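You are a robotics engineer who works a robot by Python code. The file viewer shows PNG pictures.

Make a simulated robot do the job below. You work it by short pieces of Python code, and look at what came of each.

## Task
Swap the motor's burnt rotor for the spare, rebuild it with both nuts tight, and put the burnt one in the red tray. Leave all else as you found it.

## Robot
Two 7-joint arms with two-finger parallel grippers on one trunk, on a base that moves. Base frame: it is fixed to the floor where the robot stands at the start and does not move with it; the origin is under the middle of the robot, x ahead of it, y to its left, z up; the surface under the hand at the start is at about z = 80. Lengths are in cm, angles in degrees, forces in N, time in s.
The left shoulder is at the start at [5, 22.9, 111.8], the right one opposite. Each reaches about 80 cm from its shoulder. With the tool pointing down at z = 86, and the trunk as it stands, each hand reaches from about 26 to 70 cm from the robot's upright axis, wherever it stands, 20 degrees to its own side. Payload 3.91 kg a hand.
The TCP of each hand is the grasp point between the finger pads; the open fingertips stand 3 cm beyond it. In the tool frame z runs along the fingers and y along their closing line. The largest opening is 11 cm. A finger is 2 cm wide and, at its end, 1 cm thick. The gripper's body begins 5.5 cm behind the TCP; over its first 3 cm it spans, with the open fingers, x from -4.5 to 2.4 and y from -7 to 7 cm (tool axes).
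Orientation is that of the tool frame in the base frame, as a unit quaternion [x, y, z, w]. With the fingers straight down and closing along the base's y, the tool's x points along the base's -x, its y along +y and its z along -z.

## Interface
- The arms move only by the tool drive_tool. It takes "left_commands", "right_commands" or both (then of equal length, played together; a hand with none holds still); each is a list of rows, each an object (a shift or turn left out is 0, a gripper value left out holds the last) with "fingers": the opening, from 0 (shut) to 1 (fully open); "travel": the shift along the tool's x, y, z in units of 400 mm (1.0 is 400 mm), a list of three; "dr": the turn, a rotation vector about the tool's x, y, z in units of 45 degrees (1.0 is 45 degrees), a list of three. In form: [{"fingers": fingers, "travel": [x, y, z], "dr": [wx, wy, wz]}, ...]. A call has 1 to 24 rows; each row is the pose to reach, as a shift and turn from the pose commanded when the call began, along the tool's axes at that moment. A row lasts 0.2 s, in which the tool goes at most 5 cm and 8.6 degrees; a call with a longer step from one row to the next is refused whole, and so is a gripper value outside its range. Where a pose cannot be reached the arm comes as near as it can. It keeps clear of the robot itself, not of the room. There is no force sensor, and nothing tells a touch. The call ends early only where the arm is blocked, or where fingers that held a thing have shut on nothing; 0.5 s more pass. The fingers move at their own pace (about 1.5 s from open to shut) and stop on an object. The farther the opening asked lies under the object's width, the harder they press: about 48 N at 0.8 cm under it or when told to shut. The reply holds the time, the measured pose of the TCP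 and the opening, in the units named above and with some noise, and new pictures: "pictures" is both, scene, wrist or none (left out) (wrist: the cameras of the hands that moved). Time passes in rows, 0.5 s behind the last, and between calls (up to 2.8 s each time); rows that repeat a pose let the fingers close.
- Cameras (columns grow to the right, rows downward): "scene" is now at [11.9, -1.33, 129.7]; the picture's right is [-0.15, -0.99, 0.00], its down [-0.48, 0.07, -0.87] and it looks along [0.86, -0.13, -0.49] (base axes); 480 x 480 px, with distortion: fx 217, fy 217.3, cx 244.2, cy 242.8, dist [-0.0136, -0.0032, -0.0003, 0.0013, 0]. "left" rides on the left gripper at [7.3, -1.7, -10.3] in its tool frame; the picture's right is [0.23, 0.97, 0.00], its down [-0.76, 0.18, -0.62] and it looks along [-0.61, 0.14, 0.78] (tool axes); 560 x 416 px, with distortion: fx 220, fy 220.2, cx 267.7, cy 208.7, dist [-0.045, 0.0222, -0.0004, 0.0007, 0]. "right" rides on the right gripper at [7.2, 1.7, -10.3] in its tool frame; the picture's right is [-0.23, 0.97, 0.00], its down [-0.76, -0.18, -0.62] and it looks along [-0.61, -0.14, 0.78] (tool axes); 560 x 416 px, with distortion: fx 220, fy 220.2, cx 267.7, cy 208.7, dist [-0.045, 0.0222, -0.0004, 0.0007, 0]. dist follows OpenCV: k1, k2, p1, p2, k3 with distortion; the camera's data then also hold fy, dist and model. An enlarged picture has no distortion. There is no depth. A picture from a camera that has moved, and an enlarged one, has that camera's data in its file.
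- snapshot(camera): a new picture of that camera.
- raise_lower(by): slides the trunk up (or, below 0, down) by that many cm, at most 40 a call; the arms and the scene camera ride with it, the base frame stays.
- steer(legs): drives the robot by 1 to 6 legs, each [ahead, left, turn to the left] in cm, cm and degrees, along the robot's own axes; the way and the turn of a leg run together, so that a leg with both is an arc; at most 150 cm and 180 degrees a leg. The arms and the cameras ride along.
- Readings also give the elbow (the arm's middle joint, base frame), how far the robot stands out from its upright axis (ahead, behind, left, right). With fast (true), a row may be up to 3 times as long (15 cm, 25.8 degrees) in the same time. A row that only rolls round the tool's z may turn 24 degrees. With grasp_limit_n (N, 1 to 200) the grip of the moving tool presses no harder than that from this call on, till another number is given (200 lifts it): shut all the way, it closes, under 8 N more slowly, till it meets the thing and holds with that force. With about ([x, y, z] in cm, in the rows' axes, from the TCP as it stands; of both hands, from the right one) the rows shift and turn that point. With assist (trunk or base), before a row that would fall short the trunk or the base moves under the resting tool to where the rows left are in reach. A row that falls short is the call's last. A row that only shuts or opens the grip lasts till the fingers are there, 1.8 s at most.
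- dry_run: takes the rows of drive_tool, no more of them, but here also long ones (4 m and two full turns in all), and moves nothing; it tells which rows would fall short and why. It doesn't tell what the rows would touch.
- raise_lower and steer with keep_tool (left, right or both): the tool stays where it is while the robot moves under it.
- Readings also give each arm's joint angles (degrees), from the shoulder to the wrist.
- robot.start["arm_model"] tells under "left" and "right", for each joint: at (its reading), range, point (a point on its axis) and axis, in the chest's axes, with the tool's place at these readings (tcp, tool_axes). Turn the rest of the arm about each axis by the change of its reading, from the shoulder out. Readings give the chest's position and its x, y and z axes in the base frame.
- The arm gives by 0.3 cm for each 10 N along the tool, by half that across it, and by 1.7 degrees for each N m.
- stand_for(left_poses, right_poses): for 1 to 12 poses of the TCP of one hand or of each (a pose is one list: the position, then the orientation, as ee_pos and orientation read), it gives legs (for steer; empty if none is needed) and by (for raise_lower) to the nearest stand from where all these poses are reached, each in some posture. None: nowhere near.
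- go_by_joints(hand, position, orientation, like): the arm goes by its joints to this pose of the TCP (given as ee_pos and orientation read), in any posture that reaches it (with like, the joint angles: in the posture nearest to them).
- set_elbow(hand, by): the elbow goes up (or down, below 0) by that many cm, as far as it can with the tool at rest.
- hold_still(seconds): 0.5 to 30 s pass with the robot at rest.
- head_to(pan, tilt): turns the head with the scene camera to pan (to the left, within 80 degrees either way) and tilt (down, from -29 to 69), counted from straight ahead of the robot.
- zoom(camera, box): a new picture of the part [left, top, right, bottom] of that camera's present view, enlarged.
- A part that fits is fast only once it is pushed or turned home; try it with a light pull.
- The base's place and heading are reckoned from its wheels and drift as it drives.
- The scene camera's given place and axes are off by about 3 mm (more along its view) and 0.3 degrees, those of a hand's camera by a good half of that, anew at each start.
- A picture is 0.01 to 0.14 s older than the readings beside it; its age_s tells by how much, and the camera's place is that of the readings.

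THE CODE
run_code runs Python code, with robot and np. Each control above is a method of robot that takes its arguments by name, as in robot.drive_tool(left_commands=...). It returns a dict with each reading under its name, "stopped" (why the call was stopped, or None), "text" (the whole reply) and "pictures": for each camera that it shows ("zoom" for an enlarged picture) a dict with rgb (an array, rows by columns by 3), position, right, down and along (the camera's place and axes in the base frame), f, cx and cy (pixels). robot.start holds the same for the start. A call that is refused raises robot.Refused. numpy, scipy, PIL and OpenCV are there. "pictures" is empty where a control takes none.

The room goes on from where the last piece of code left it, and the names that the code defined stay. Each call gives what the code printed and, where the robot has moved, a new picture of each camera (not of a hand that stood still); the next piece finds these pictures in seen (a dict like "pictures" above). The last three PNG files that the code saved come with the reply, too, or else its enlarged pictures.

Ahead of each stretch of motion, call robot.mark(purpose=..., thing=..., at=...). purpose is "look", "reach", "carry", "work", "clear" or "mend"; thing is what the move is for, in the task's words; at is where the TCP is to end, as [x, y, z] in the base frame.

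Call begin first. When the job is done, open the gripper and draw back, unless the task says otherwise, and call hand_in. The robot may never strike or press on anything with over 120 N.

Request:
begin()

```text
The code runs in /workdir/runs/start0.
time_s: 0.0
left_ee_pos: [41.55, -2.16, 99.44]
left_orientation: [0.0, 1.0, 0.0, 0.0]
left_opening: 10.97
left_joint angles: [78.9, 6.9, -64.9, 93.1, 79.3, -113.9, 81.5]
left_elbow: [35.69, 25.13, 106.69]
right_ee_pos: [36.13, -36.26, 108.0]
right_orientation: [0.001, 1.0, 0.0, 0.001]
right_opening: 11.01
right_joint angles: [-7.8, 120.0, 19.2, 112.8, -58.9, 87.1, -150.9]
right_elbow: [9.21, -49.33, 127.43]
trunk travel left (down, up): [-33.8, 16.5]
robot x, y, heading: [0.01, 0.1, 0.0]
stands out: [46.1, 29.5, 30.9, 56.8]
chest position: [-0.14, -0.04, 111.78]
chest axes: [[1.0, 0.0, 0.0], [0.0, 1.0, 0.0], [0.0, 0.0, 1.0]]
head pan, tilt: [-8.4, 29.3]
at 0 s; pictures: scene, right, left
```

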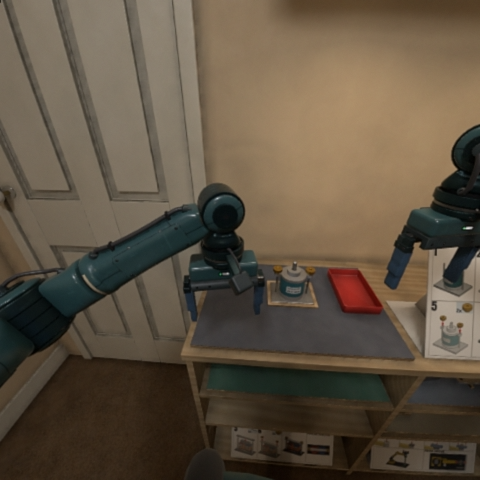

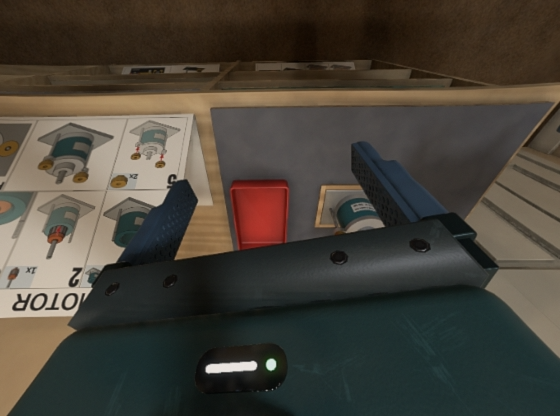

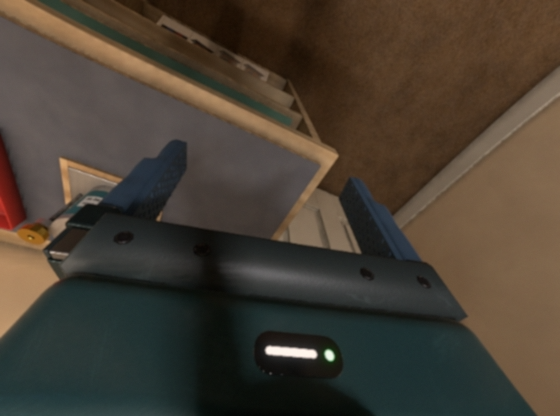

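```python
from PIL import Image
print(robot.start.keys())
print(robot.start["arm_model"])
def sv(p,name):
    Image.fromarray(p['rgb']).save(name)
def zm(cam,box,name):
    r=robot.zoom(camera=cam,box=box)
    p=r['pictures']['zoom']; sv(p,name); return p
z1=zm('scene',[255,245,335,325],'z1.png')
print({k:v for k,v in z1.items() if k!='rgb'}, z1['rgb'].shape)
z2=zm('scene',[360,240,480,380],'z2.png')
z3=zm('right',[0,100,220,330],'z3.png')
```

```text
dict_keys(['stopped', 'text', 'time_s', 'left_ee_pos', 'left_orientation', 'left_opening', 'left_joint angles', 'left_elbow', 'right_ee_pos', 'right_orientation', 'right_opening', 'right_joint angles', 'right_elbow', 'trunk travel left (down, up)', 'robot x, y, heading', 'stands out', 'chest position', 'chest axes', 'head pan, tilt', 'pictures', 'arm_model'])
{'left': {'at': [78.91, 6.88, -64.86, 93.11, 79.33, -113.93, 81.51], 'range': [[-66.0, 170.0], [-23.0, 147.0], [-147.0, 147.0], [2.0, 144.0], [-164.0, 164.0], [-115.0, 115.0], [-172.0, 172.0]], 'point': [[5.0, 16.46, 0.0], [5.0, 22.9, 0.0], [14.06, 24.01, -1.78], [35.58, 24.82, -5.13], [38.84, 16.28, -1.57], [41.59, -2.16, 6.71], [41.59, -2.16, 1.21]], 'axis': [[0.0, -1.0, 0.0], [0.1924, 0.0, 0.9813], [-0.9743, -0.1198, 0.191], [-0.1242, -0.4217, -0.8982], [-0.135, 0.904, -0.4058], [-0.989, -0.1477, 0.0], [0.0, 0.0001, 1.0]], 'slides': [False, False, False, False, False, False, False], 'tcp': [41.6, -2.16, -12.29], 'tool_axes': [[-1.0, -0.0001, 0.0], [-0.0001, 1.0, -0.0001], [0.0, -0.0001, -1.0]]}, 'right': {'at': [-7.84, 119.99, 19.16, 112.76, -58.89, 87.08, -150.87], 'range': [[-66.0, 170.0], [-23.0, 147.0], [-147.0, 147.0], [2.0, 144.0], [-164.0, 164.0], [-115.0, 115.0], [-172.0, 172.0]], 'point': [[5.0, -16.46, 0.0], [5.0, -22.9, 0.0], [5.63, -30.95, 4.61], [9.06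, -49.42, 15.66], [18.32, -46.22, 16.2], [36.11, -36.3, 15.16], [36.11, -36.3, 9.66]], 'axis': [[0.0, -1.0, 0.0], [-0.9906, 0.0, 0.1364], [0.0682, -0.8661, 0.4952], [-0.2134, 0.4722, 0.8553], [0.8723, 0.4863, -0.0508], [-0.4869, 0.8734, 0.0004], [-0.0001, 0.0004, -1.0]], 'slides': [False, False, False, False, False, False, False], 'tcp': [36.11, -36.29, -3.84], 'tool_axes': [[-1.0, -0.0001, 0.0001], [-0.0001, 1.0, 0.0004], [-0.0001, 0.0004, -1.0]]}}
{'position': array([ 11.9 ,  -1.33, 129.7 ]), 'right': array([-0.1465, -0.9892,  0.    ]), 'down': array([-0.4836,  0.0716, -0.8724]), 'along': array([ 0.863 , -0.1278, -0.4888]), 'f': 1297.4, 'cx': -64.6, 'cy': -12.9, 'age_s': 0.037} (480, 480, 3)
at 0 s; pictures: z1.png, z2.png, z3.png
```

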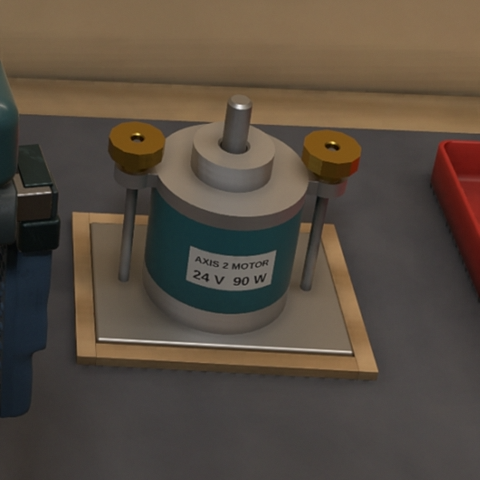

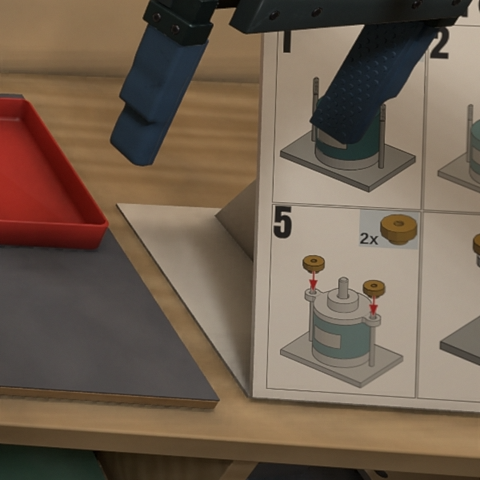

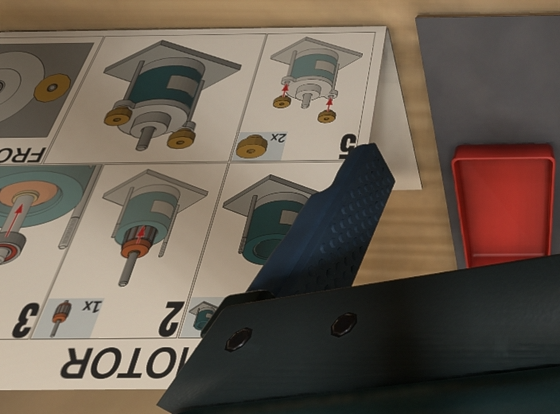

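```python
robot.mark(purpose="look", thing="spare rotor and instruction sheet", at=[36.1,-36.3,108.0])
r=robot.head_to(pan=-48, tilt=32)
print(r['text'])
```

```text
time_s: 1.5
left_ee_pos: [41.55, -2.16, 99.44]
left_orientation: [0.0, 1.0, 0.0, 0.0]
left_opening: 10.97
left_joint angles: [78.9, 6.9, -64.9, 93.1, 79.3, -113.9, 81.5]
left_elbow: [35.69, 25.13, 106.69]
right_ee_pos: [36.13, -36.26, 108.0]
right_orientation: [0.001, 1.0, 0.0, 0.001]
right_opening: 11.01
right_joint angles: [-7.8, 120.0, 19.2, 112.8, -58.9, 87.1, -150.9]
right_elbow: [9.21, -49.33, 127.43]
trunk travel left (down, up): [-33.8, 16.5]
robot x, y, heading: [0.01, 0.1, 0.0]
stands out: [46.1, 29.5, 30.9, 56.8]
chest position: [-0.14, -0.04, 111.78]
chest axes: [[1.0, 0.0, 0.0], [0.0, 1.0, 0.0], [0.0, 0.0, 1.0]]
head pan, tilt: [-47.9, 32.0]
at 1 s; pictures: scene
```

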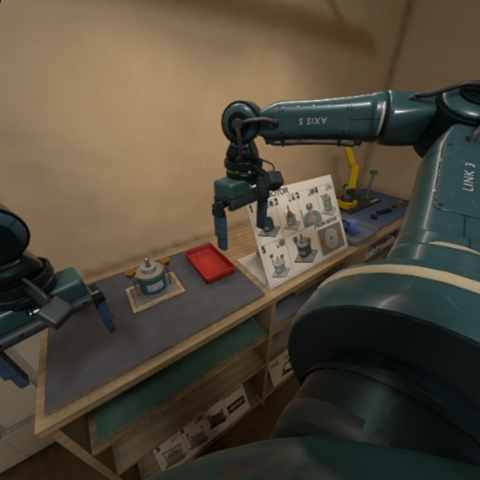

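```python
z1=zm('scene',[240,170,360,290],'z1.png')
z2=zm('scene',[325,140,425,240],'z2.png')
z3=zm('scene',[110,240,190,320],'z3.png')
S2=z3
```

```text
at 1 s; pictures: z1.png, z2.png, z3.png
```

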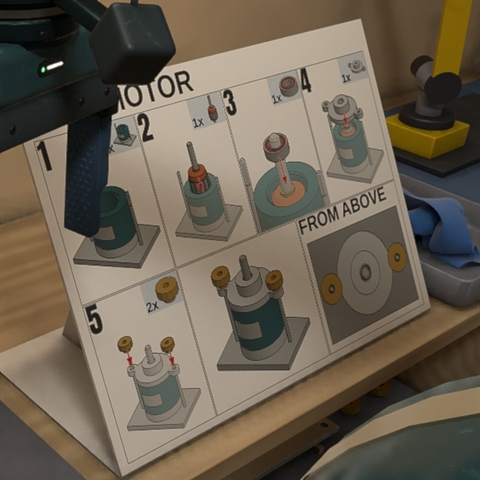

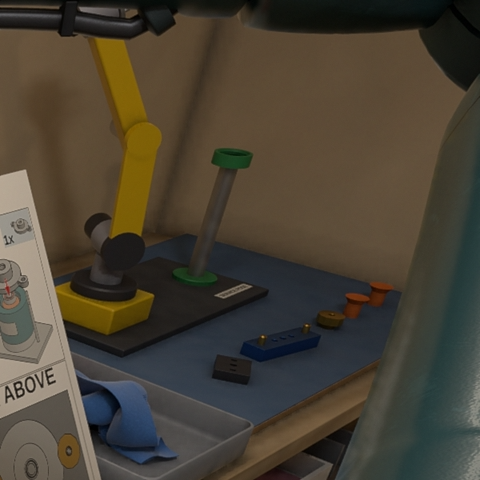

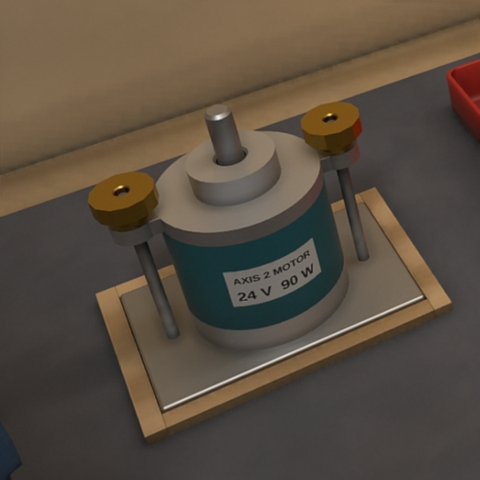

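```python
z1=zm('scene',[270,180,320,240],'z1.png')
z2=zm('scene',[295,175,345,235],'z2.png')
z3=zm('scene',[20,260,140,400],'z3.png')
```

```text
at 1 s; pictures: z1.png, z2.png, z3.png
```

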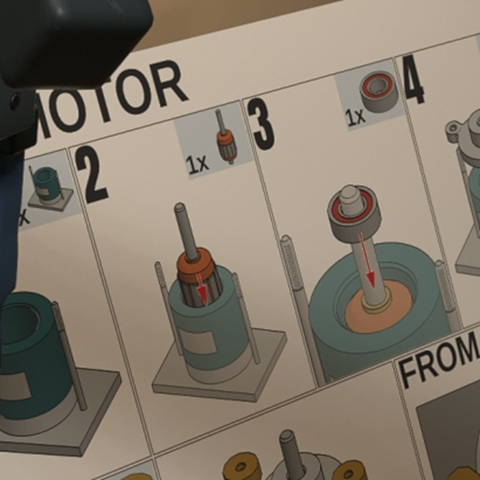

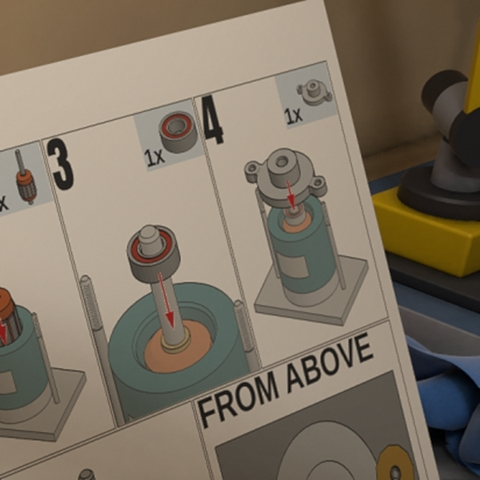

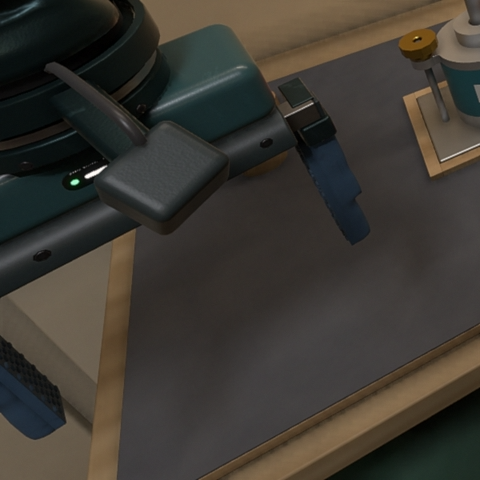

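```python
import cv2
from scipy.spatial.transform import Rotation as Rot
def ray(p,u,v):
    fx=p['f']; fy=p.get('fy',fx)
    if 'dist' in p and p['dist'] is not None:
        K=np.array([[fx,0,p['cx']],[0,fy,p['cy']],[0,0,1.]])
        x,y=cv2.undistortPoints(np.array([[[u,v]]],float),K,np.array(p['dist'],float))[0,0]
    else:
        x,y=(u-p['cx'])/fx,(v-p['cy'])/fy
    d=np.array(p['along'])+x*np.array(p['right'])+y*np.array(p['down'])
    return np.array(p['position'],float), d/np.linalg.norm(d)
def onz(p,u,v,z):
    o,d=ray(p,u,v); return o+d*(z-o[2])/d[2]
def tri(*obs):
    A=np.zeros((3,3));b=np.zeros(3);rs=[]
    for p,u,v in obs:
        o,d=ray(p,u,v); M=np.eye(3)-np.outer(d,d); A+=M;b+=M@o; rs.append((o,M))
    X=np.linalg.solve(A,b)
    return X,[round(float(np.linalg.norm(M@(X-o))),2) for o,M in rs]
def proj(p,X):
    d=np.array(X,float)-p['position']
    x=d@p['right']/(d@p['along']); y=d@p['down']/(d@p['along'])
    if 'dist' in p and p['dist'] is not None:
        k1,k2,p1,p2,k3=p['dist']; r2=x*x+y*y; s=1+k1*r2+k2*r2*r2+k3*r2**3
        x,y=x*s+2*p1*x*y+p2*(r2+2*x*x), y*s+p1*(r2+2*y*y)+2*p2*x*y
    return np.array([p['cx']+p['f']*x,p['cy']+p.get('fy',p['f'])*y])
np.set_printoptions(precision=2,suppress=True)
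S1={'position': np.array([ 11.9 ,  -1.33, 129.7 ]), 'right': np.array([-0.1465, -0.9892,  0.    ]), 'down': np.array([-0.4836,  0.0716, -0.8724]), 'along': np.array([ 0.863 , -0.1278, -0.4888]), 'f': 1297.4, 'cx': -64.6, 'cy': -12.9}
print({k:v for k,v in S2.items() if k!='rgb'})
print('nutL',tri((S1,137,137),(S2,121,190)))
print('nutR',tri((S1,332,146),(S2,330,119)))
print('shaft',tri((S1,239,101),(S2,218,111)))
s0=robot.start['pictures']['scene']
print({k:v for k,v in s0.items() if k!='rgb'})
for n,(u,v) in dict(matFL=(191,347),matFR=(415,359),matBR=(358,268),trayFL=(345,312),trayFR=(382,313),tableFL=(182,355)).items(): print(n,onz(s0,u,v,80))
for n,(u,v) in dict(frFL=(76,358),frFR=(377,372),frBL=(73,212),frBR=(335,225)).items(): print(n,onz(S1,u,v,81))
zr=zm('right',[300,160,400,250],'z1.png')
zl=zm('left',[0,140,190,280],'z2.png')
```

```text
{'position': array([  8.93,  -6.64, 129.27]), 'right': array([-0.74, -0.67,  0.  ]), 'down': array([-0.36,  0.39, -0.85]), 'along': array([ 0.57, -0.63, -0.53]), 'f': 1280.6, 'cx': 800.6, 'cy': 18.3, 'age_s': 0.027}
nutL (array([ 67.83, -20.82,  87.72]), [0.06, 0.06])
nutR (array([ 65.56, -31.13,  87.64]), [0.04, 0.04])
shaft (array([ 67.37, -26.24,  89.9 ]), [0.07, 0.07])
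{'position': array([ 11.9 ,  -1.33, 129.7 ]), 'right': array([-0.15, -0.99,  0.  ]), 'down': array([-0.48,  0.07, -0.87]), 'along': array([ 0.86, -0.13, -0.49]), 'f': 217.0, 'cx': 244.2, 'cy': 242.8, 'fy': 217.3, 'dist': array([-0.01, -0.  , -0.  ,  0.  ,  0.  ]), 'model': 'radial', 'age_s': 0.037}
matFL [48.3   6.92 80.  ]
matFR [ 36.9  -46.64  80.  ]
matBR [ 73.33 -55.16  80.  ]
trayFL [ 53.34 -37.95  80.  ]
trayFR [ 51.28 -48.68  80.  ]
tableFL [46.4   8.97 80.  ]
frFL [ 58.67 -15.48  81.  ]
frFR [ 55.52 -30.2   81.  ]
frBL [ 70.01 -18.09  81.  ]
frBR [ 66.64 -32.81  81.  ]
at 1 s; pictures: z1.png, z2.png
```

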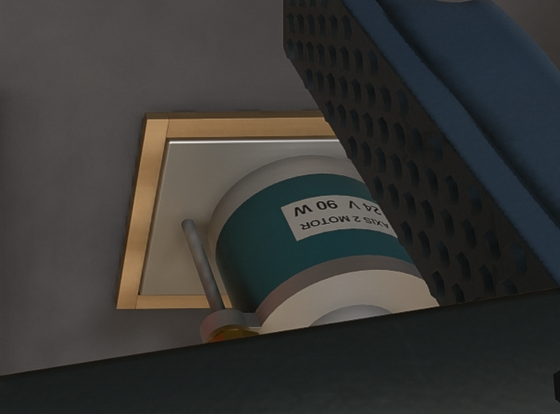

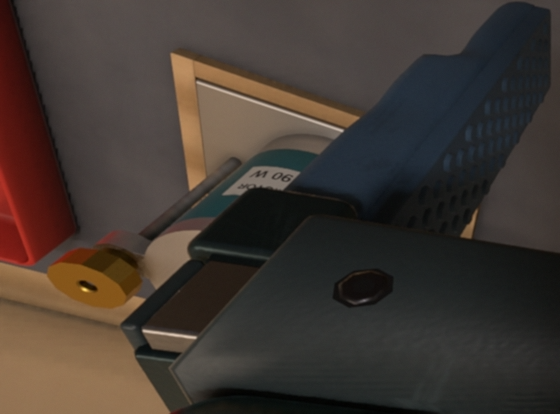

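```python
print('FR',tri((S1,377,372),(S2,451,306),(zr,147,117),(zl,172,53)))
print('BR',tri((S1,335,225),(S2,376,189),(zr,117,309)))
print('nutR',tri((S1,332,146),(S2,330,119),(zl,88,287)))
print('rodR base',tri((S1,307,289),(S2,363,260),(zr,187,222),(zl,236,161)))
r0=robot.start['pictures']['right']; l0=robot.start['pictures']['left']
print('matFR',tri((s0,415,359),(r0,211,107)))
print('matFL',tri((s0,191,347),(r0,549,102),(l0,321,163)))
print('tableFL',tri((s0,182,355),(l0,338,154)))
```

```text
FR (array([ 54.1 , -29.59,  82.03]), [0.39, 0.44, 0.26, 0.33])
BR (array([ 64.44, -31.94,  82.71]), [0.35, 0.32, 0.18])
nutR (array([ 61.61, -29.26,  90.47]), [0.31, 0.2, 0.28])
rodR base (array([ 60.06, -28.3 ,  82.29]), [0.28, 0.45, 0.23, 0.36])
matFR (array([ 35.67, -44.99,  81.95]), [0.28, 0.28])
matFL (array([47.1 ,  6.76, 81.13]), [0.31, 0.18, 0.32])
tableFL (array([44.59,  8.34, 82.4 ]), [0.16, 0.16])
at 1 s; pictures: none, as the robot has not moved
```

```python
th=np.radians(-12.2)
A_=np.array([np.cos(th),np.sin(th),0]);L_=np.array([-np.sin(th),np.cos(th),0])
def al(X): return np.array([X@A_,X@L_,X[2]])
print('stand',al(onz(z3,262,175,81.3)))
s1=seen['scene']
for n,(u,v) in dict(matFL=(191,347),matFR=(415,359),matBR=(358,268),trayFL=(345,312),trayFR=(382,313),tableFL=(182,355),tableFR=(479,375),wallb=(300,261),sheetBL=(425,357)).items(): print(n,al(onz(s0,u,v,81.3)))
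for n,(u,v) in dict(corner=(70,357),lwall=(0,440),leg=(215,470),doorb=(185,364)).items(): print(n,al(onz(s0,u,v,0)))
print('sheet BL',al(onz(s1,270,289,81.3)),'BR',al(onz(s1,348,247,81.3)))
for z in (98,100,102,104): print('sheet TR',al(onz(s1,330,174,z)))
zz=zm('scene',[0,300,180,480],'z1.png')
zf=zm('scene',[195,190,275,270],'z2.png')
```

```text
stand [68.77  8.07 81.3 ]
matFL [44.86 16.55 81.3 ]
matFR [ 45.04 -36.77  81.3 ]
matBR [ 81.47 -37.38  81.3 ]
trayFL [ 58.89 -25.11  81.3 ]
trayFR [ 59.14 -35.75  81.3 ]
tableFL [42.63 18.12 81.3 ]
tableFR [ 41.74 -48.87  81.3 ]
wallb [ 84.83 -16.17  81.3 ]
sheetBL [ 45.67 -39.47  81.3 ]
corner [ 87.23 117.54   0.  ]
lwall [ 43.64 120.16   0.  ]
leg [42.96 15.98  0.  ]
doorb [88.55 42.82  0.  ]
sheet BL [ 45.73 -40.06  81.3 ] BR [ 45.27 -81.59  81.3 ]
sheet TR [  81.21 -114.02   98.  ]
sheet TR [  76.66 -107.02  100.  ]
sheet TR [  72.12 -100.02  102.  ]
sheet TR [ 67.57 -93.02 104.  ]
at 1 s; pictures: z1.png, z2.png
```

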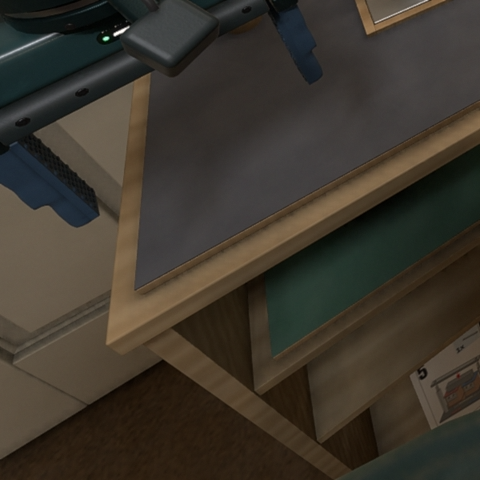

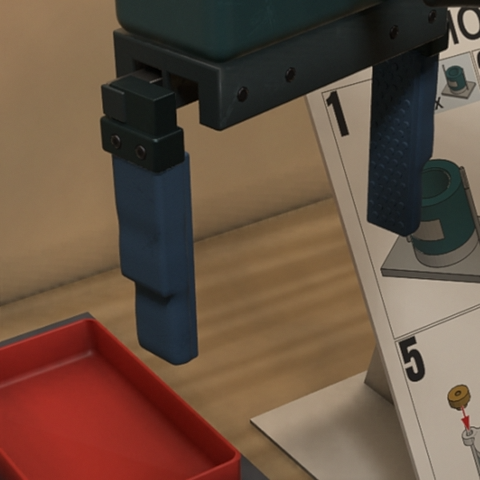

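```python
robot.mark(purpose="reach", thing="motor", at=[47.0,-41.0,106.4])
r=robot.raise_lower(by=7)
r=robot.steer(legs=[[9.95,-29.2,-12.2]])
print(r['text'])
r=robot.head_to(pan=20, tilt=45)
print(r['text'])
```

```text
time_s: 6.3
left_ee_pos: [47.19, -40.73, 106.49]
left_orientation: [0.101, 0.995, 0.001, 0.0]
left_opening: 10.97
left_joint angles: [79.0, 6.9, -64.9, 93.1, 79.4, -113.9, 81.5]
left_elbow: [46.64, -12.94, 114.05]
right_ee_pos: [34.93, -72.87, 115.03]
right_orientation: [0.102, 0.995, 0.0, 0.0]
right_opening: 11.01
right_joint angles: [-7.8, 120.1, 19.1, 112.7, -58.8, 87.0, -150.9]
right_elbow: [5.94, -80.3, 134.62]
trunk travel left (down, up): [-40.8, 9.5]
robot x, y, heading: [6.68, -29.74, -11.6]
stands out: [46.1, 29.5, 30.9, 56.8]
chest position: [7.0, -30.22, 118.86]
chest axes: [[0.9794, -0.2018, -0.0001], [0.2018, 0.9794, 0.0002], [0.0, -0.0002, 1.0]]
head pan, tilt: [-47.9, 32.0]
time_s: 8.1
left_ee_pos: [47.2, -40.73, 106.49]
left_orientation: [0.101, 0.995, 0.001, 0.0]
left_opening: 10.97
left_joint angles: [79.0, 6.9, -64.9, 93.1, 79.4, -113.9, 81.5]
left_elbow: [46.64, -12.94, 114.05]
right_ee_pos: [34.93, -72.87, 115.04]
right_orientation: [0.102, 0.995, 0.0, 0.0]
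right_opening: 11.01
right_joint angles: [-7.8, 120.1, 19.1, 112.7, -58.8, 87.0, -150.9]
right_elbow: [5.76, -80.42, 134.46]
trunk travel left (down, up): [-40.8, 9.5]
robot x, y, heading: [6.69, -29.76, -11.6]
stands out: [46.1, 29.5, 30.9, 56.7]
chest position: [7.0, -30.22, 118.87]
chest axes: [[0.9794, -0.2018, 0.0], [0.2018, 0.9794, 0.0], [0.0, 0.0, 1.0]]
head pan, tilt: [20.0, 45.0]
at 8 s; pictures: scene, right, left
```

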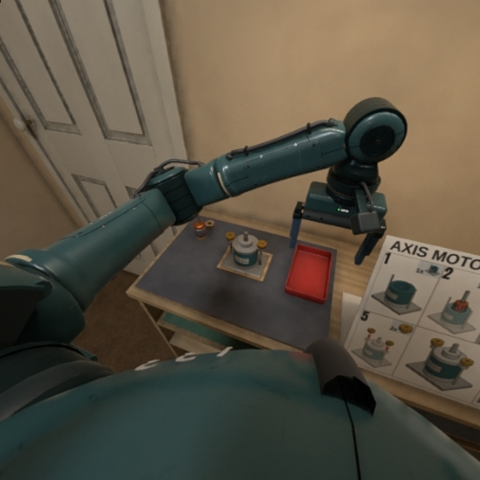

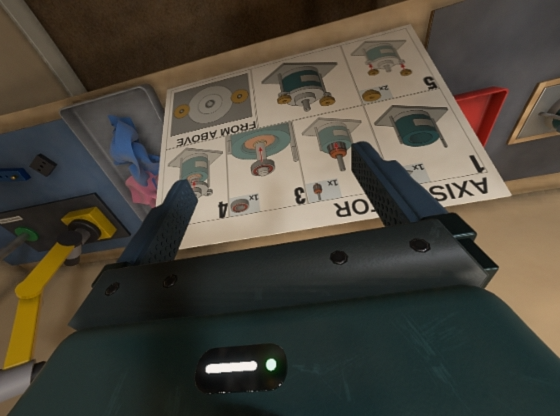

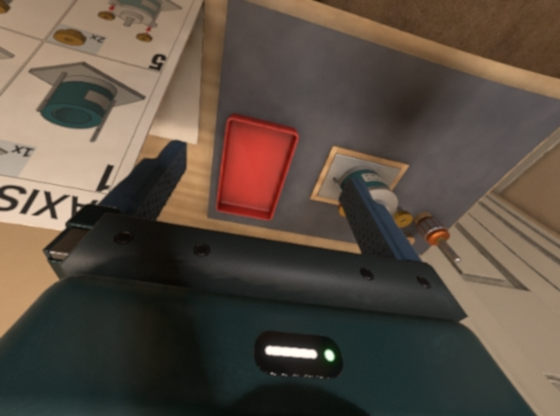

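```python
sB=seen['scene']; lB=seen['left']; rB=seen['right']
zA=zm('scene',[175,190,235,250],'z1.png')
zB=zm('scene',[215,222,275,282],'z2.png')
zC=zm('left',[380,195,480,275],'z3.png')
```

```text
at 8 s; pictures: z1.png, z2.png, z3.png
```

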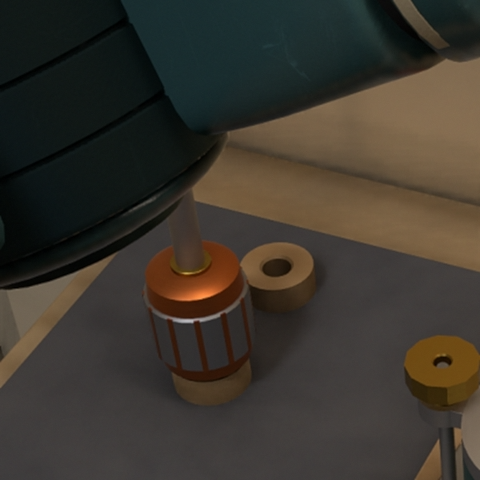

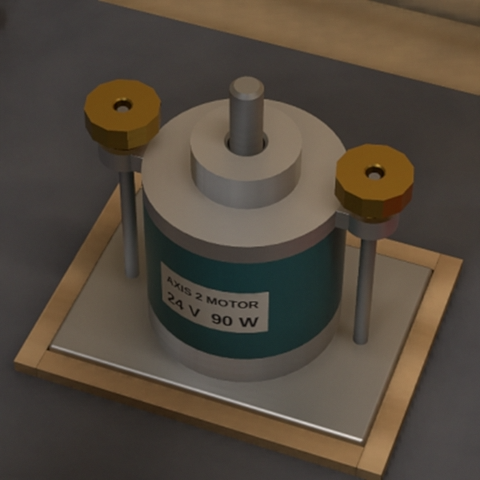

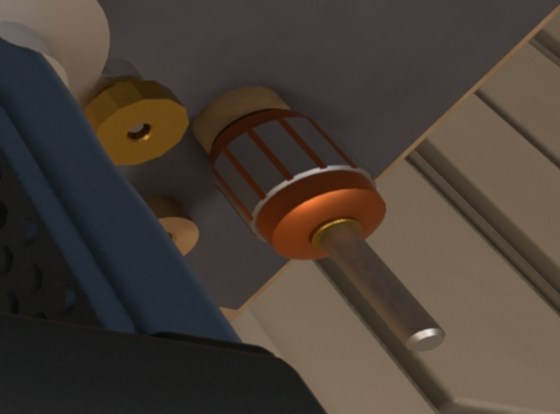

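```python
def zm2(cam,box,name,rot=False,sc=1.0):
    p=robot.zoom(camera=cam,box=box)['pictures']['zoom']
    im=Image.fromarray(p['rgb'])
    if rot: im=im.rotate(180)
    if sc!=1: im=im.resize((int(im.width*sc),int(im.height*sc)),Image.LANCZOS)
    im.save(name); return p
_=zm2('right',[220,110,380,225],'z1.png',True,1.6)
_=zm2('right',[155,120,275,215],'z2.png',True,1.6)
_=zm2('right',[160,50,350,150],'z3.png',True,1.6)
```

```text
at 8 s; pictures: z1.png, z2.png, z3.png
```

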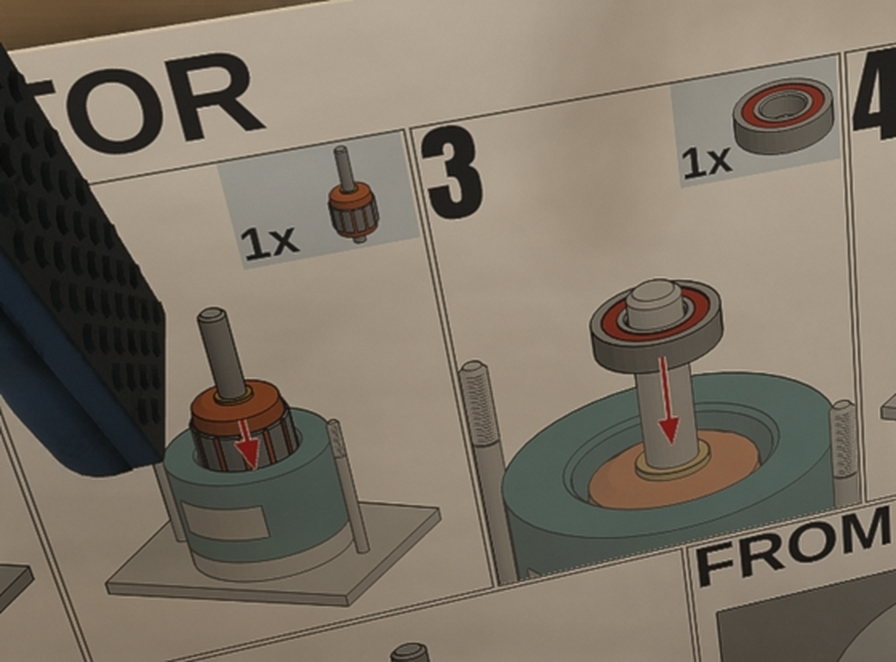

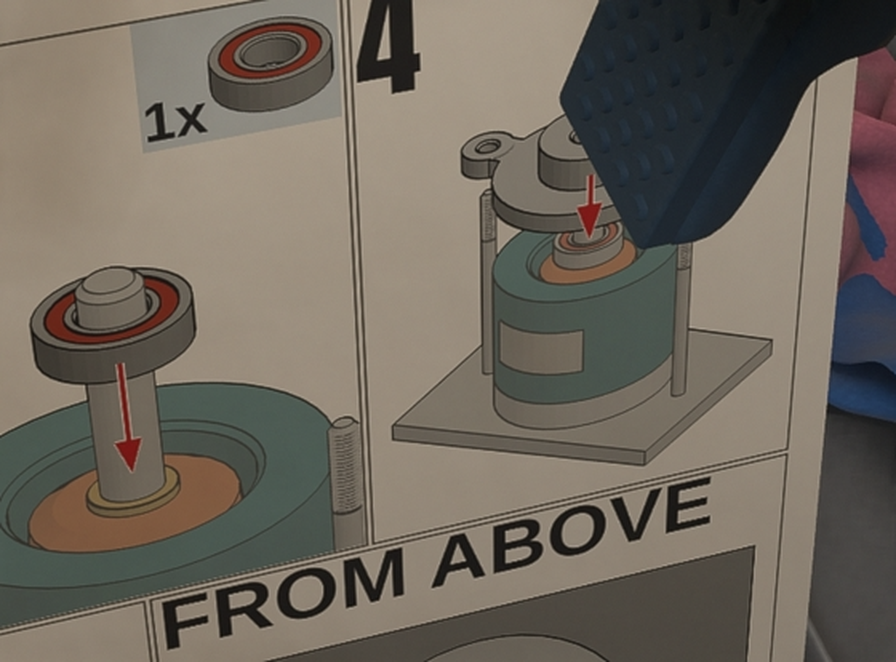

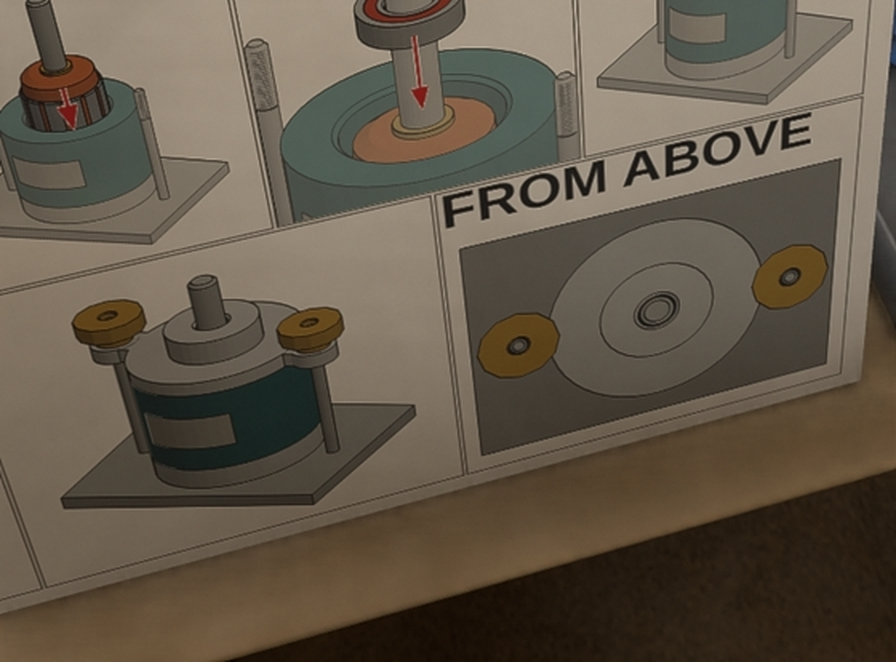

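```python
print('nutL',tri((zB,122.5,104.5),(zA,442,360.5),(zC,139.5,131.5)))
print('washer',tri((zA,190.5,262),(zC,336,236)))
zD=zm2('left',[300,135,420,225],'z1.png',False,1.6)
zE=zm2('right',[480,70,560,150],'z2.png',False,1.6)
Image.fromarray(zB['rgb']).resize((960,960),Image.LANCZOS).save('z3.png')
print(zD['rgb'].shape,zE['rgb'].shape)
print({k:(v.tolist() if hasattr(v,'tolist') else v) for k,v in zD.items() if k!='rgb'})
print({k:(v.tolist() if hasattr(v,'tolist') else v) for k,v in lB.items() if k!='rgb'})
r=robot.snapshot(camera='left'); print(r.keys()); print(r['text'])
```

```text
nutL (array([ 62.12, -18.99,  91.81]), [0.24, 0.23, 0.47])
washer (array([69.8 , -6.81, 88.47]), [0.33, 0.33])
(414, 560, 3) (414, 560, 3)
{'position': [39.76, -40.84, 116.88], 'right': [-0.0251, 0.9997, -0.0003], 'down': [0.7825, 0.0198, 0.6224], 'along': [0.6222, 0.0154, -0.7826], 'f': 994.6, 'cx': -143.4, 'cy': 338.6, 'age_s': 0.051}
{'position': [39.76, -40.84, 116.88], 'right': [-0.0251, 0.9997, -0.0003], 'down': [0.7825, 0.0198, 0.6224], 'along': [0.6222, 0.0154, -0.7826], 'f': 220.0, 'cx': 267.7, 'cy': 208.7, 'fy': 220.2, 'dist': [-0.045, 0.0222, -0.0004, 0.0007, 0.0], 'model': 'radial', 'age_s': 0.051}
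dict_keys(['stopped', 'text', 'taken', 'pictures'])
taken
at 8 s; pictures: z1.png, z2.png, z3.png
```

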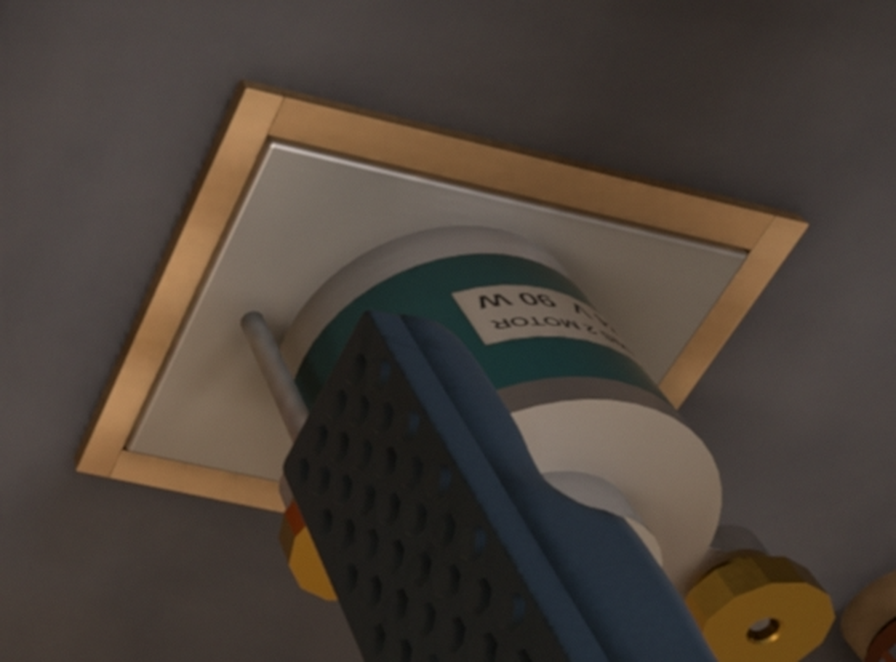

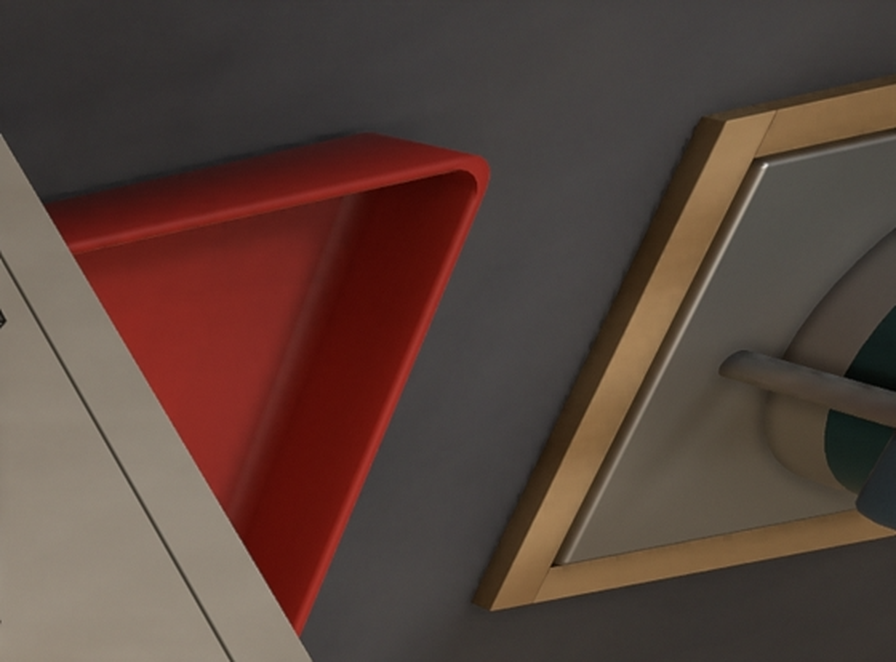

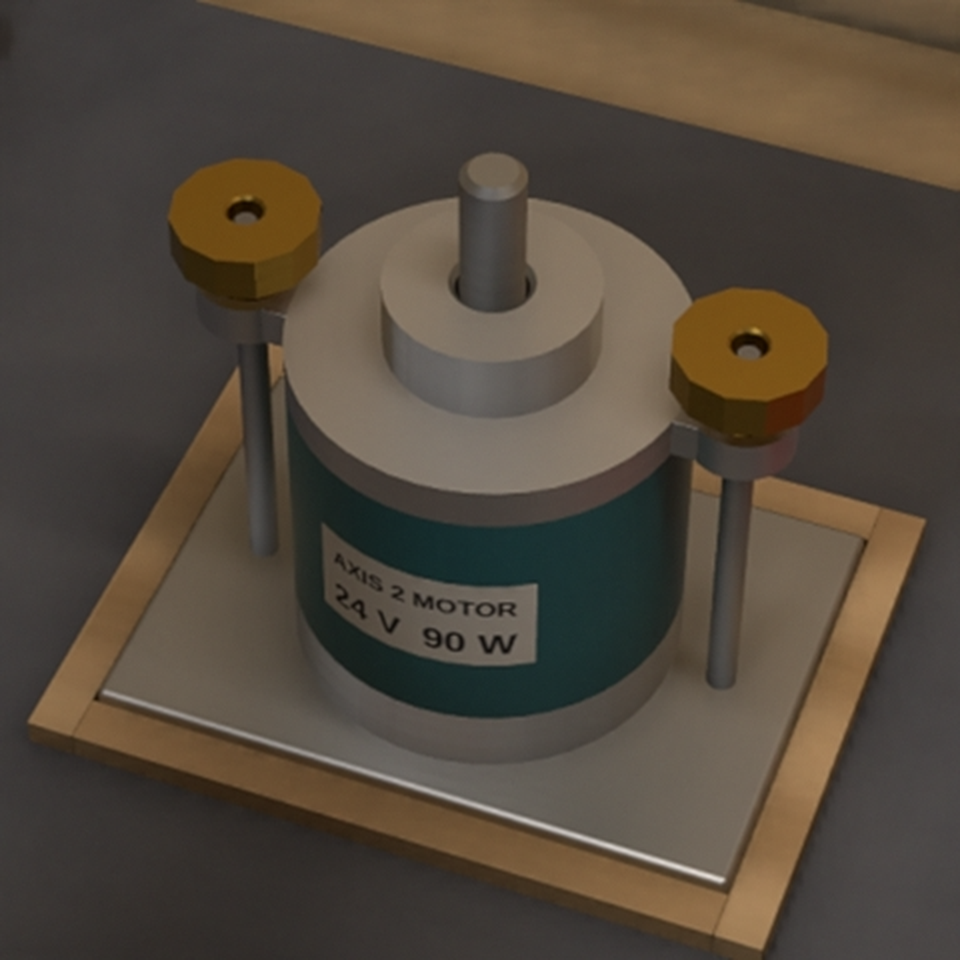

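```python
def d16(u,v): return ((u+.5)/1.6-.5,(v+.5)/1.6-.5)
def d2(u,v): return ((u+.5)/2-.5,(v+.5)/2-.5)
print('FR',tri((zB,*d2(763,951)),(zD,*d16(247,88)),(zE,*d16(724,121))))
print('BR',tri((zB,*d2(925,521)),(zD,*d16(77,470)),(zE,*d16(490,610))))
print('FR l+r',tri((zD,*d16(247,88)),(zE,*d16(724,121))))
print('FR s+r',tri((zB,*d2(763,951)),(zE,*d16(724,121))))
print('FR s+l',tri((zB,*d2(763,951)),(zD,*d16(247,88))))
print('FL',tri((zB,*d2(28,722)),(zD,*d16(809,223))))
for z in (90.5,91,91.5):
    print(z,onz(zB,*d2(245,209),z),onz(zB,*d2(749,344),z))
R0=Rot.from_quat([0,1,0,0])
def ori(psi): return Rot.from_euler('z',psi,degrees=True)*R0
cmd={'p':np.array([47.2,-40.73,106.49]),'R':Rot.from_quat([0.101,0.995,0.0005,0.0]),'psi':-11.6,'f':1.0}
def mkrows(ps):
    rows=[]
    for p,psi,f in ps:
        tr=cmd['R'].inv().apply(np.array(p)-cmd['p'])/40
        dpsi=psi-cmd['psi']
        rel=cmd['R'].inv()*ori(psi)
        rv=np.degrees(rel.as_rotvec())
        rows.append({'travel':[float(x) for x in tr],'dr':[float(x) for x in rv/45],'fingers':float(f)})
    return rows
for nut in ([59.8,-29,93.5],[62,-19,93.5]):
    ps=[(nut,p,0.4) for p in (-11.6,-100,-180,-200,-210,-220,-230,-240)]
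    print(robot.dry_run(left_commands=mkrows(ps))['text'])
    ps=[(nut,p,0.4) for p in (-11.6,60,90,100,110,120,130,140)]
    print(robot.dry_run(left_commands=mkrows(ps))['text'])
ps=[([70,-7,96],-11.6,.4),([70,-7,110],-11.6,.4),([60,-45,90],-11.6,.4),([46,-25,85],-11.6,.4)]
print(robot.dry_run(left_commands=mkrows(ps)))
```

```text
FR (array([ 54.23, -29.58,  82.07]), [0.42, 0.26, 0.18])
BR (array([ 65.16, -31.87,  81.99]), [0.39, 0.29, 0.11])
FR l+r (array([ 54.11, -29.59,  81.86]), [0.07, 0.07])
FR s+r (array([ 54.45, -29.51,  81.96]), [0.28, 0.28])
FR s+l (array([ 53.89, -29.66,  82.83]), [0.3, 0.3])
FL (array([ 57.08, -15.46,  82.61]), [0.37, 0.37])
90.5 [ 63.85 -18.57  90.5 ] [ 61.69 -28.12  90.5 ]
91 [ 63.32 -18.69  91.  ] [ 61.19 -28.13  91.  ]
91.5 [ 62.8  -18.82  91.5 ] [ 60.69 -28.15  91.5 ]
left hand would fall short: row 4, 5, 6, 7, 8 (row 4: joint 6, 7 at its end (1 is at the shoulder); short by 0.1 cm and 40.0 degrees; another posture of the arm reaches the last pose; with assist the robot looks for a place from which the rows are in reach)
left hand would fall short: row 7, 8 (row 7: joint 6, 7 at its end (1 is at the shoulder); short by 0.1 cm and 10.0 degrees; another posture of the arm reaches the last pose; with assist the robot looks for a place from which the rows are in reach)
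left hand would fall short: row 4, 5, 6, 7 (row 4: joint 6, 7 at its end (1 is at the shoulder); short by 0.1 cm and 30.0 degrees; another posture of the arm reaches the last pose; with assist the robot looks for a place from which the rows are in reach)
left hand would fall short: row 8 (row 8: joint 6, 7 at its end (1 is at the shoulder); short by 0.1 cm and 10.0 degrees; another posture of the arm reaches the last pose; with assist the robot looks for a place from which the rows are in reach)
{'stopped': None, 'text': 'every row is in reach', 'every row is in reach': '', 'pictures': {}}
at 8 s; pictures: scene
```

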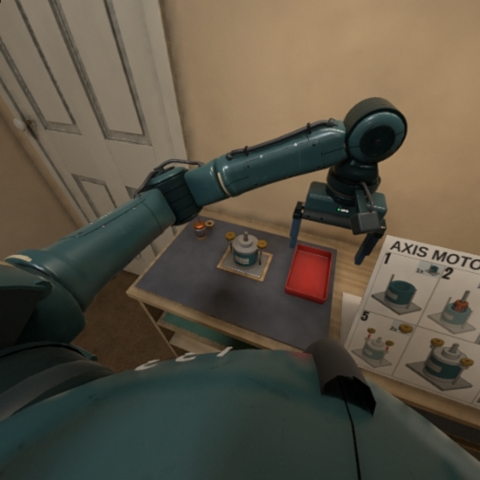

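```python
LOG=[]
def mkrows(ps):
    rows=[]
    for p,psi,f in ps:
        tr=cmd['R'].inv().apply(np.array(p)-cmd['p'])/40
        rel=cmd['R'].inv()*ori(psi)
        rv=np.degrees(rel.as_rotvec())
        if np.linalg.norm(rv[:2])<1e-4: rv=np.array([0,0,-(psi-cmd['psi'])])
        rows.append({'travel':[float(x) for x in tr],'dr':[float(x) for x in rv/45],'fingers':float(f)})
    return rows
def state(r):
    R=Rot.from_quat(r['left_orientation']); e=np.degrees((R*ori(cmd['psi']).inv()).as_rotvec())
    print('t',r['time_s'],'cmd',cmd['p'],round(cmd['psi'],1),'err',np.array(r['left_ee_pos'])-cmd['p'],'rot err',e,'open',r['left_opening'],'stopped',r['stopped'],'q',r['left_joint angles'],'chest',r['chest position'])
last={}
def drive(ps,**kw):
    global last
    r=robot.drive_tool(left_commands=mkrows(ps),**kw)
    p,psi,f=ps[-1]
    cmd.update(p=np.array(p,float),psi=psi,f=f,R=ori(psi))
    last=r; LOG.append((dict(cmd),r)); state(r)
    if r['stopped'] or 'short' in r['text']: print('!!!',r['text'])
    return r
def seg(a,b,n,ease=True):
    out=[]
    for i in range(1,n+1):
        s=i/n
        if ease: s=0.5*s+0.5*(0.5-0.5*np.cos(np.pi*s))
        out.append((np.array(a[0],float)*(1-s)+np.array(b[0],float)*s,a[1]*(1-s)+b[1]*s,b[2]))
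    return out
def here(): return (cmd['p'].copy(),cmd['psi'],cmd['f'])
def look(X,half,cam='left',name=None,sc=1.6):
    p=robot.snapshot(camera=cam)['pictures'][cam]
    u,v=proj(p,X); H,W=p['rgb'].shape[:2]
    hw=half; hh=half*H/W
    u=min(max(u,hw),W-hw); v=min(max(v,hh),H-hh)
    z=robot.zoom(camera=cam,box=[int(round(u-hw)),int(round(v-hh)),int(round(u+hw)),int(round(v+hh))])['pictures']['zoom']
    z['tcp']=np.array(last.get('left_ee_pos',cmd['p'])); z['q']=last.get('left_orientation'); z['cmd']=dict(cmd); z['cam']=cam
    if name:
        im=Image.fromarray(z['rgb']); im.resize((int(im.width*sc),int(im.height*sc)),Image.LANCZOS).save(name)
    return z
robot.mark(purpose="reach", thing="right nut", at=[60.2,-28.6,93.2])
try:
    r=drive(seg(here(),([55.5,-33,102.5],-70,0.7),5))
except robot.Refused as e:
    print('refused',e)
    r=drive(seg(here(),([55.5,-33,102.5],-70,0.7),7,False))
V1=look([61,-23.6,90],95,name='z1.png')
```

```text
refused row 2 steps farther than a row can; nothing moved
t 9.8 cmd [ 55.5 -33.  102.5] -70.0 err [ 0.   -0.01  0.01] rot err [-0.19  0.13 -0.21] open 7.68 stopped None q [86.3, 23.2, -79.6, 89.5, 86.8, -98.7, 7.3] chest [7.02, -30.16, 118.59]
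at 10 s; pictures: scene, left, z1.png
```

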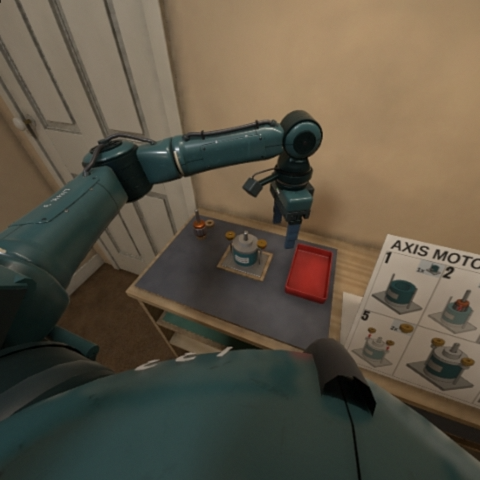

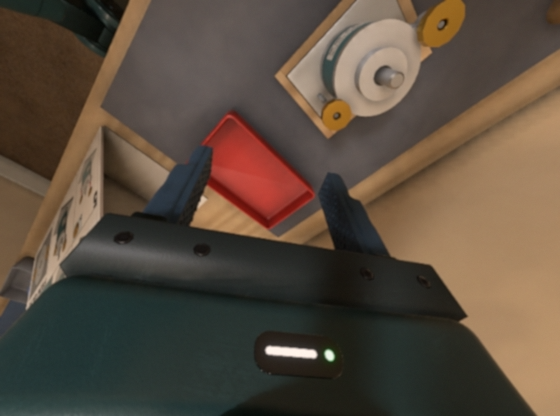

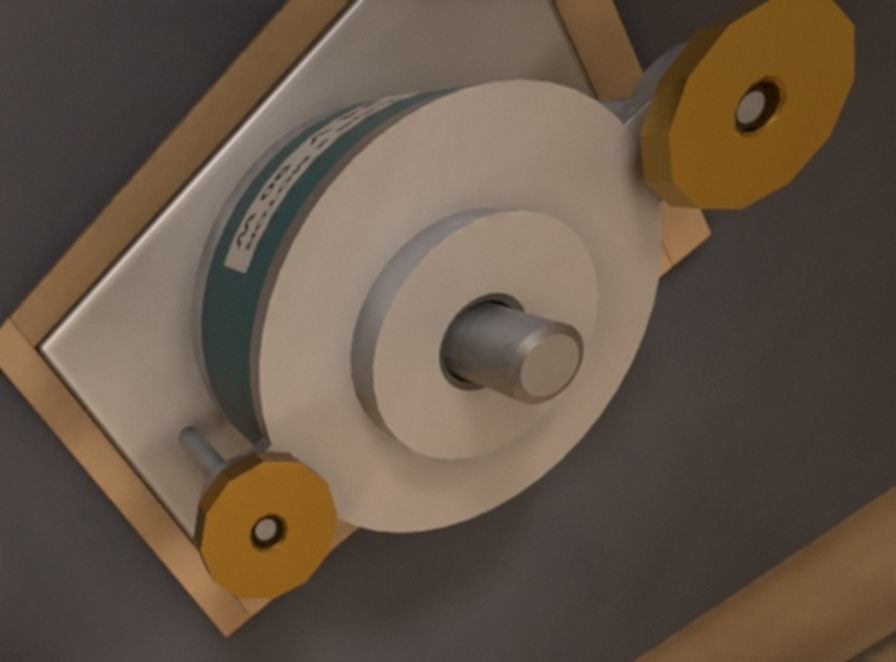

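```python
print('nutL',tri((V1,*d16(760,104)),(zC,139.5,131.5)))
P={'rodR':onz(V1,*d16(266,529),90.6),'rodL':onz(V1,*d16(751,106),90.6),'shaft':onz(V1,*d16(550,366),93.6)}
print(P)
def tile(ims,name,cols=2):
    h,w=ims[0].shape[:2]; rows=(len(ims)+cols-1)//cols
    W=max(i.shape[1] for i in ims);H=max(i.shape[0] for i in ims)
    T=np.zeros((rows*H,cols*W,3),np.uint8)
    for i,m in enumerate(ims): T[(i//cols)*H:(i//cols)*H+m.shape[0],(i%cols)*W:(i%cols)*W+m.shape[1]]=m
    Image.fromarray(T).save(name)
VIEWS=[]
def grab(keys=('rodR','rodL','shaft'),name='z1.png'):
    v={}
    full=robot.snapshot(camera='left')['pictures']['left']
    for k in keys:
        u,w=proj(full,P[k])
        if 5<u<555 and 5<w<400 and (P[k]-full['position'])@full['along']>0: v[k]=look(P[k],47)
    VIEWS.append(v)
    tile([x['rgb'] for x in v.values()],name); print(len(VIEWS)-1,list(v.keys()))
    return v
P['FR']=np.array([54.11,-29.59,81.86]);P['BR']=np.array([65.0,-31.9,81.86])
v=grab(('rodR','rodL','shaft','FR'))
SP=look([70,-7,88],40,'scene','z2.png',2)
```

```text
nutL (array([ 62.27, -18.73,  91.01]), [0.06, 0.06])
{'rodR': array([ 60.4 , -28.21,  90.6 ]), 'rodL': array([ 62.43, -18.71,  90.6 ]), 'shaft': array([ 61.34, -23.49,  93.6 ])}
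0 ['rodR', 'rodL', 'shaft', 'FR']
at 10 s; pictures: z1.png, z2.png
```

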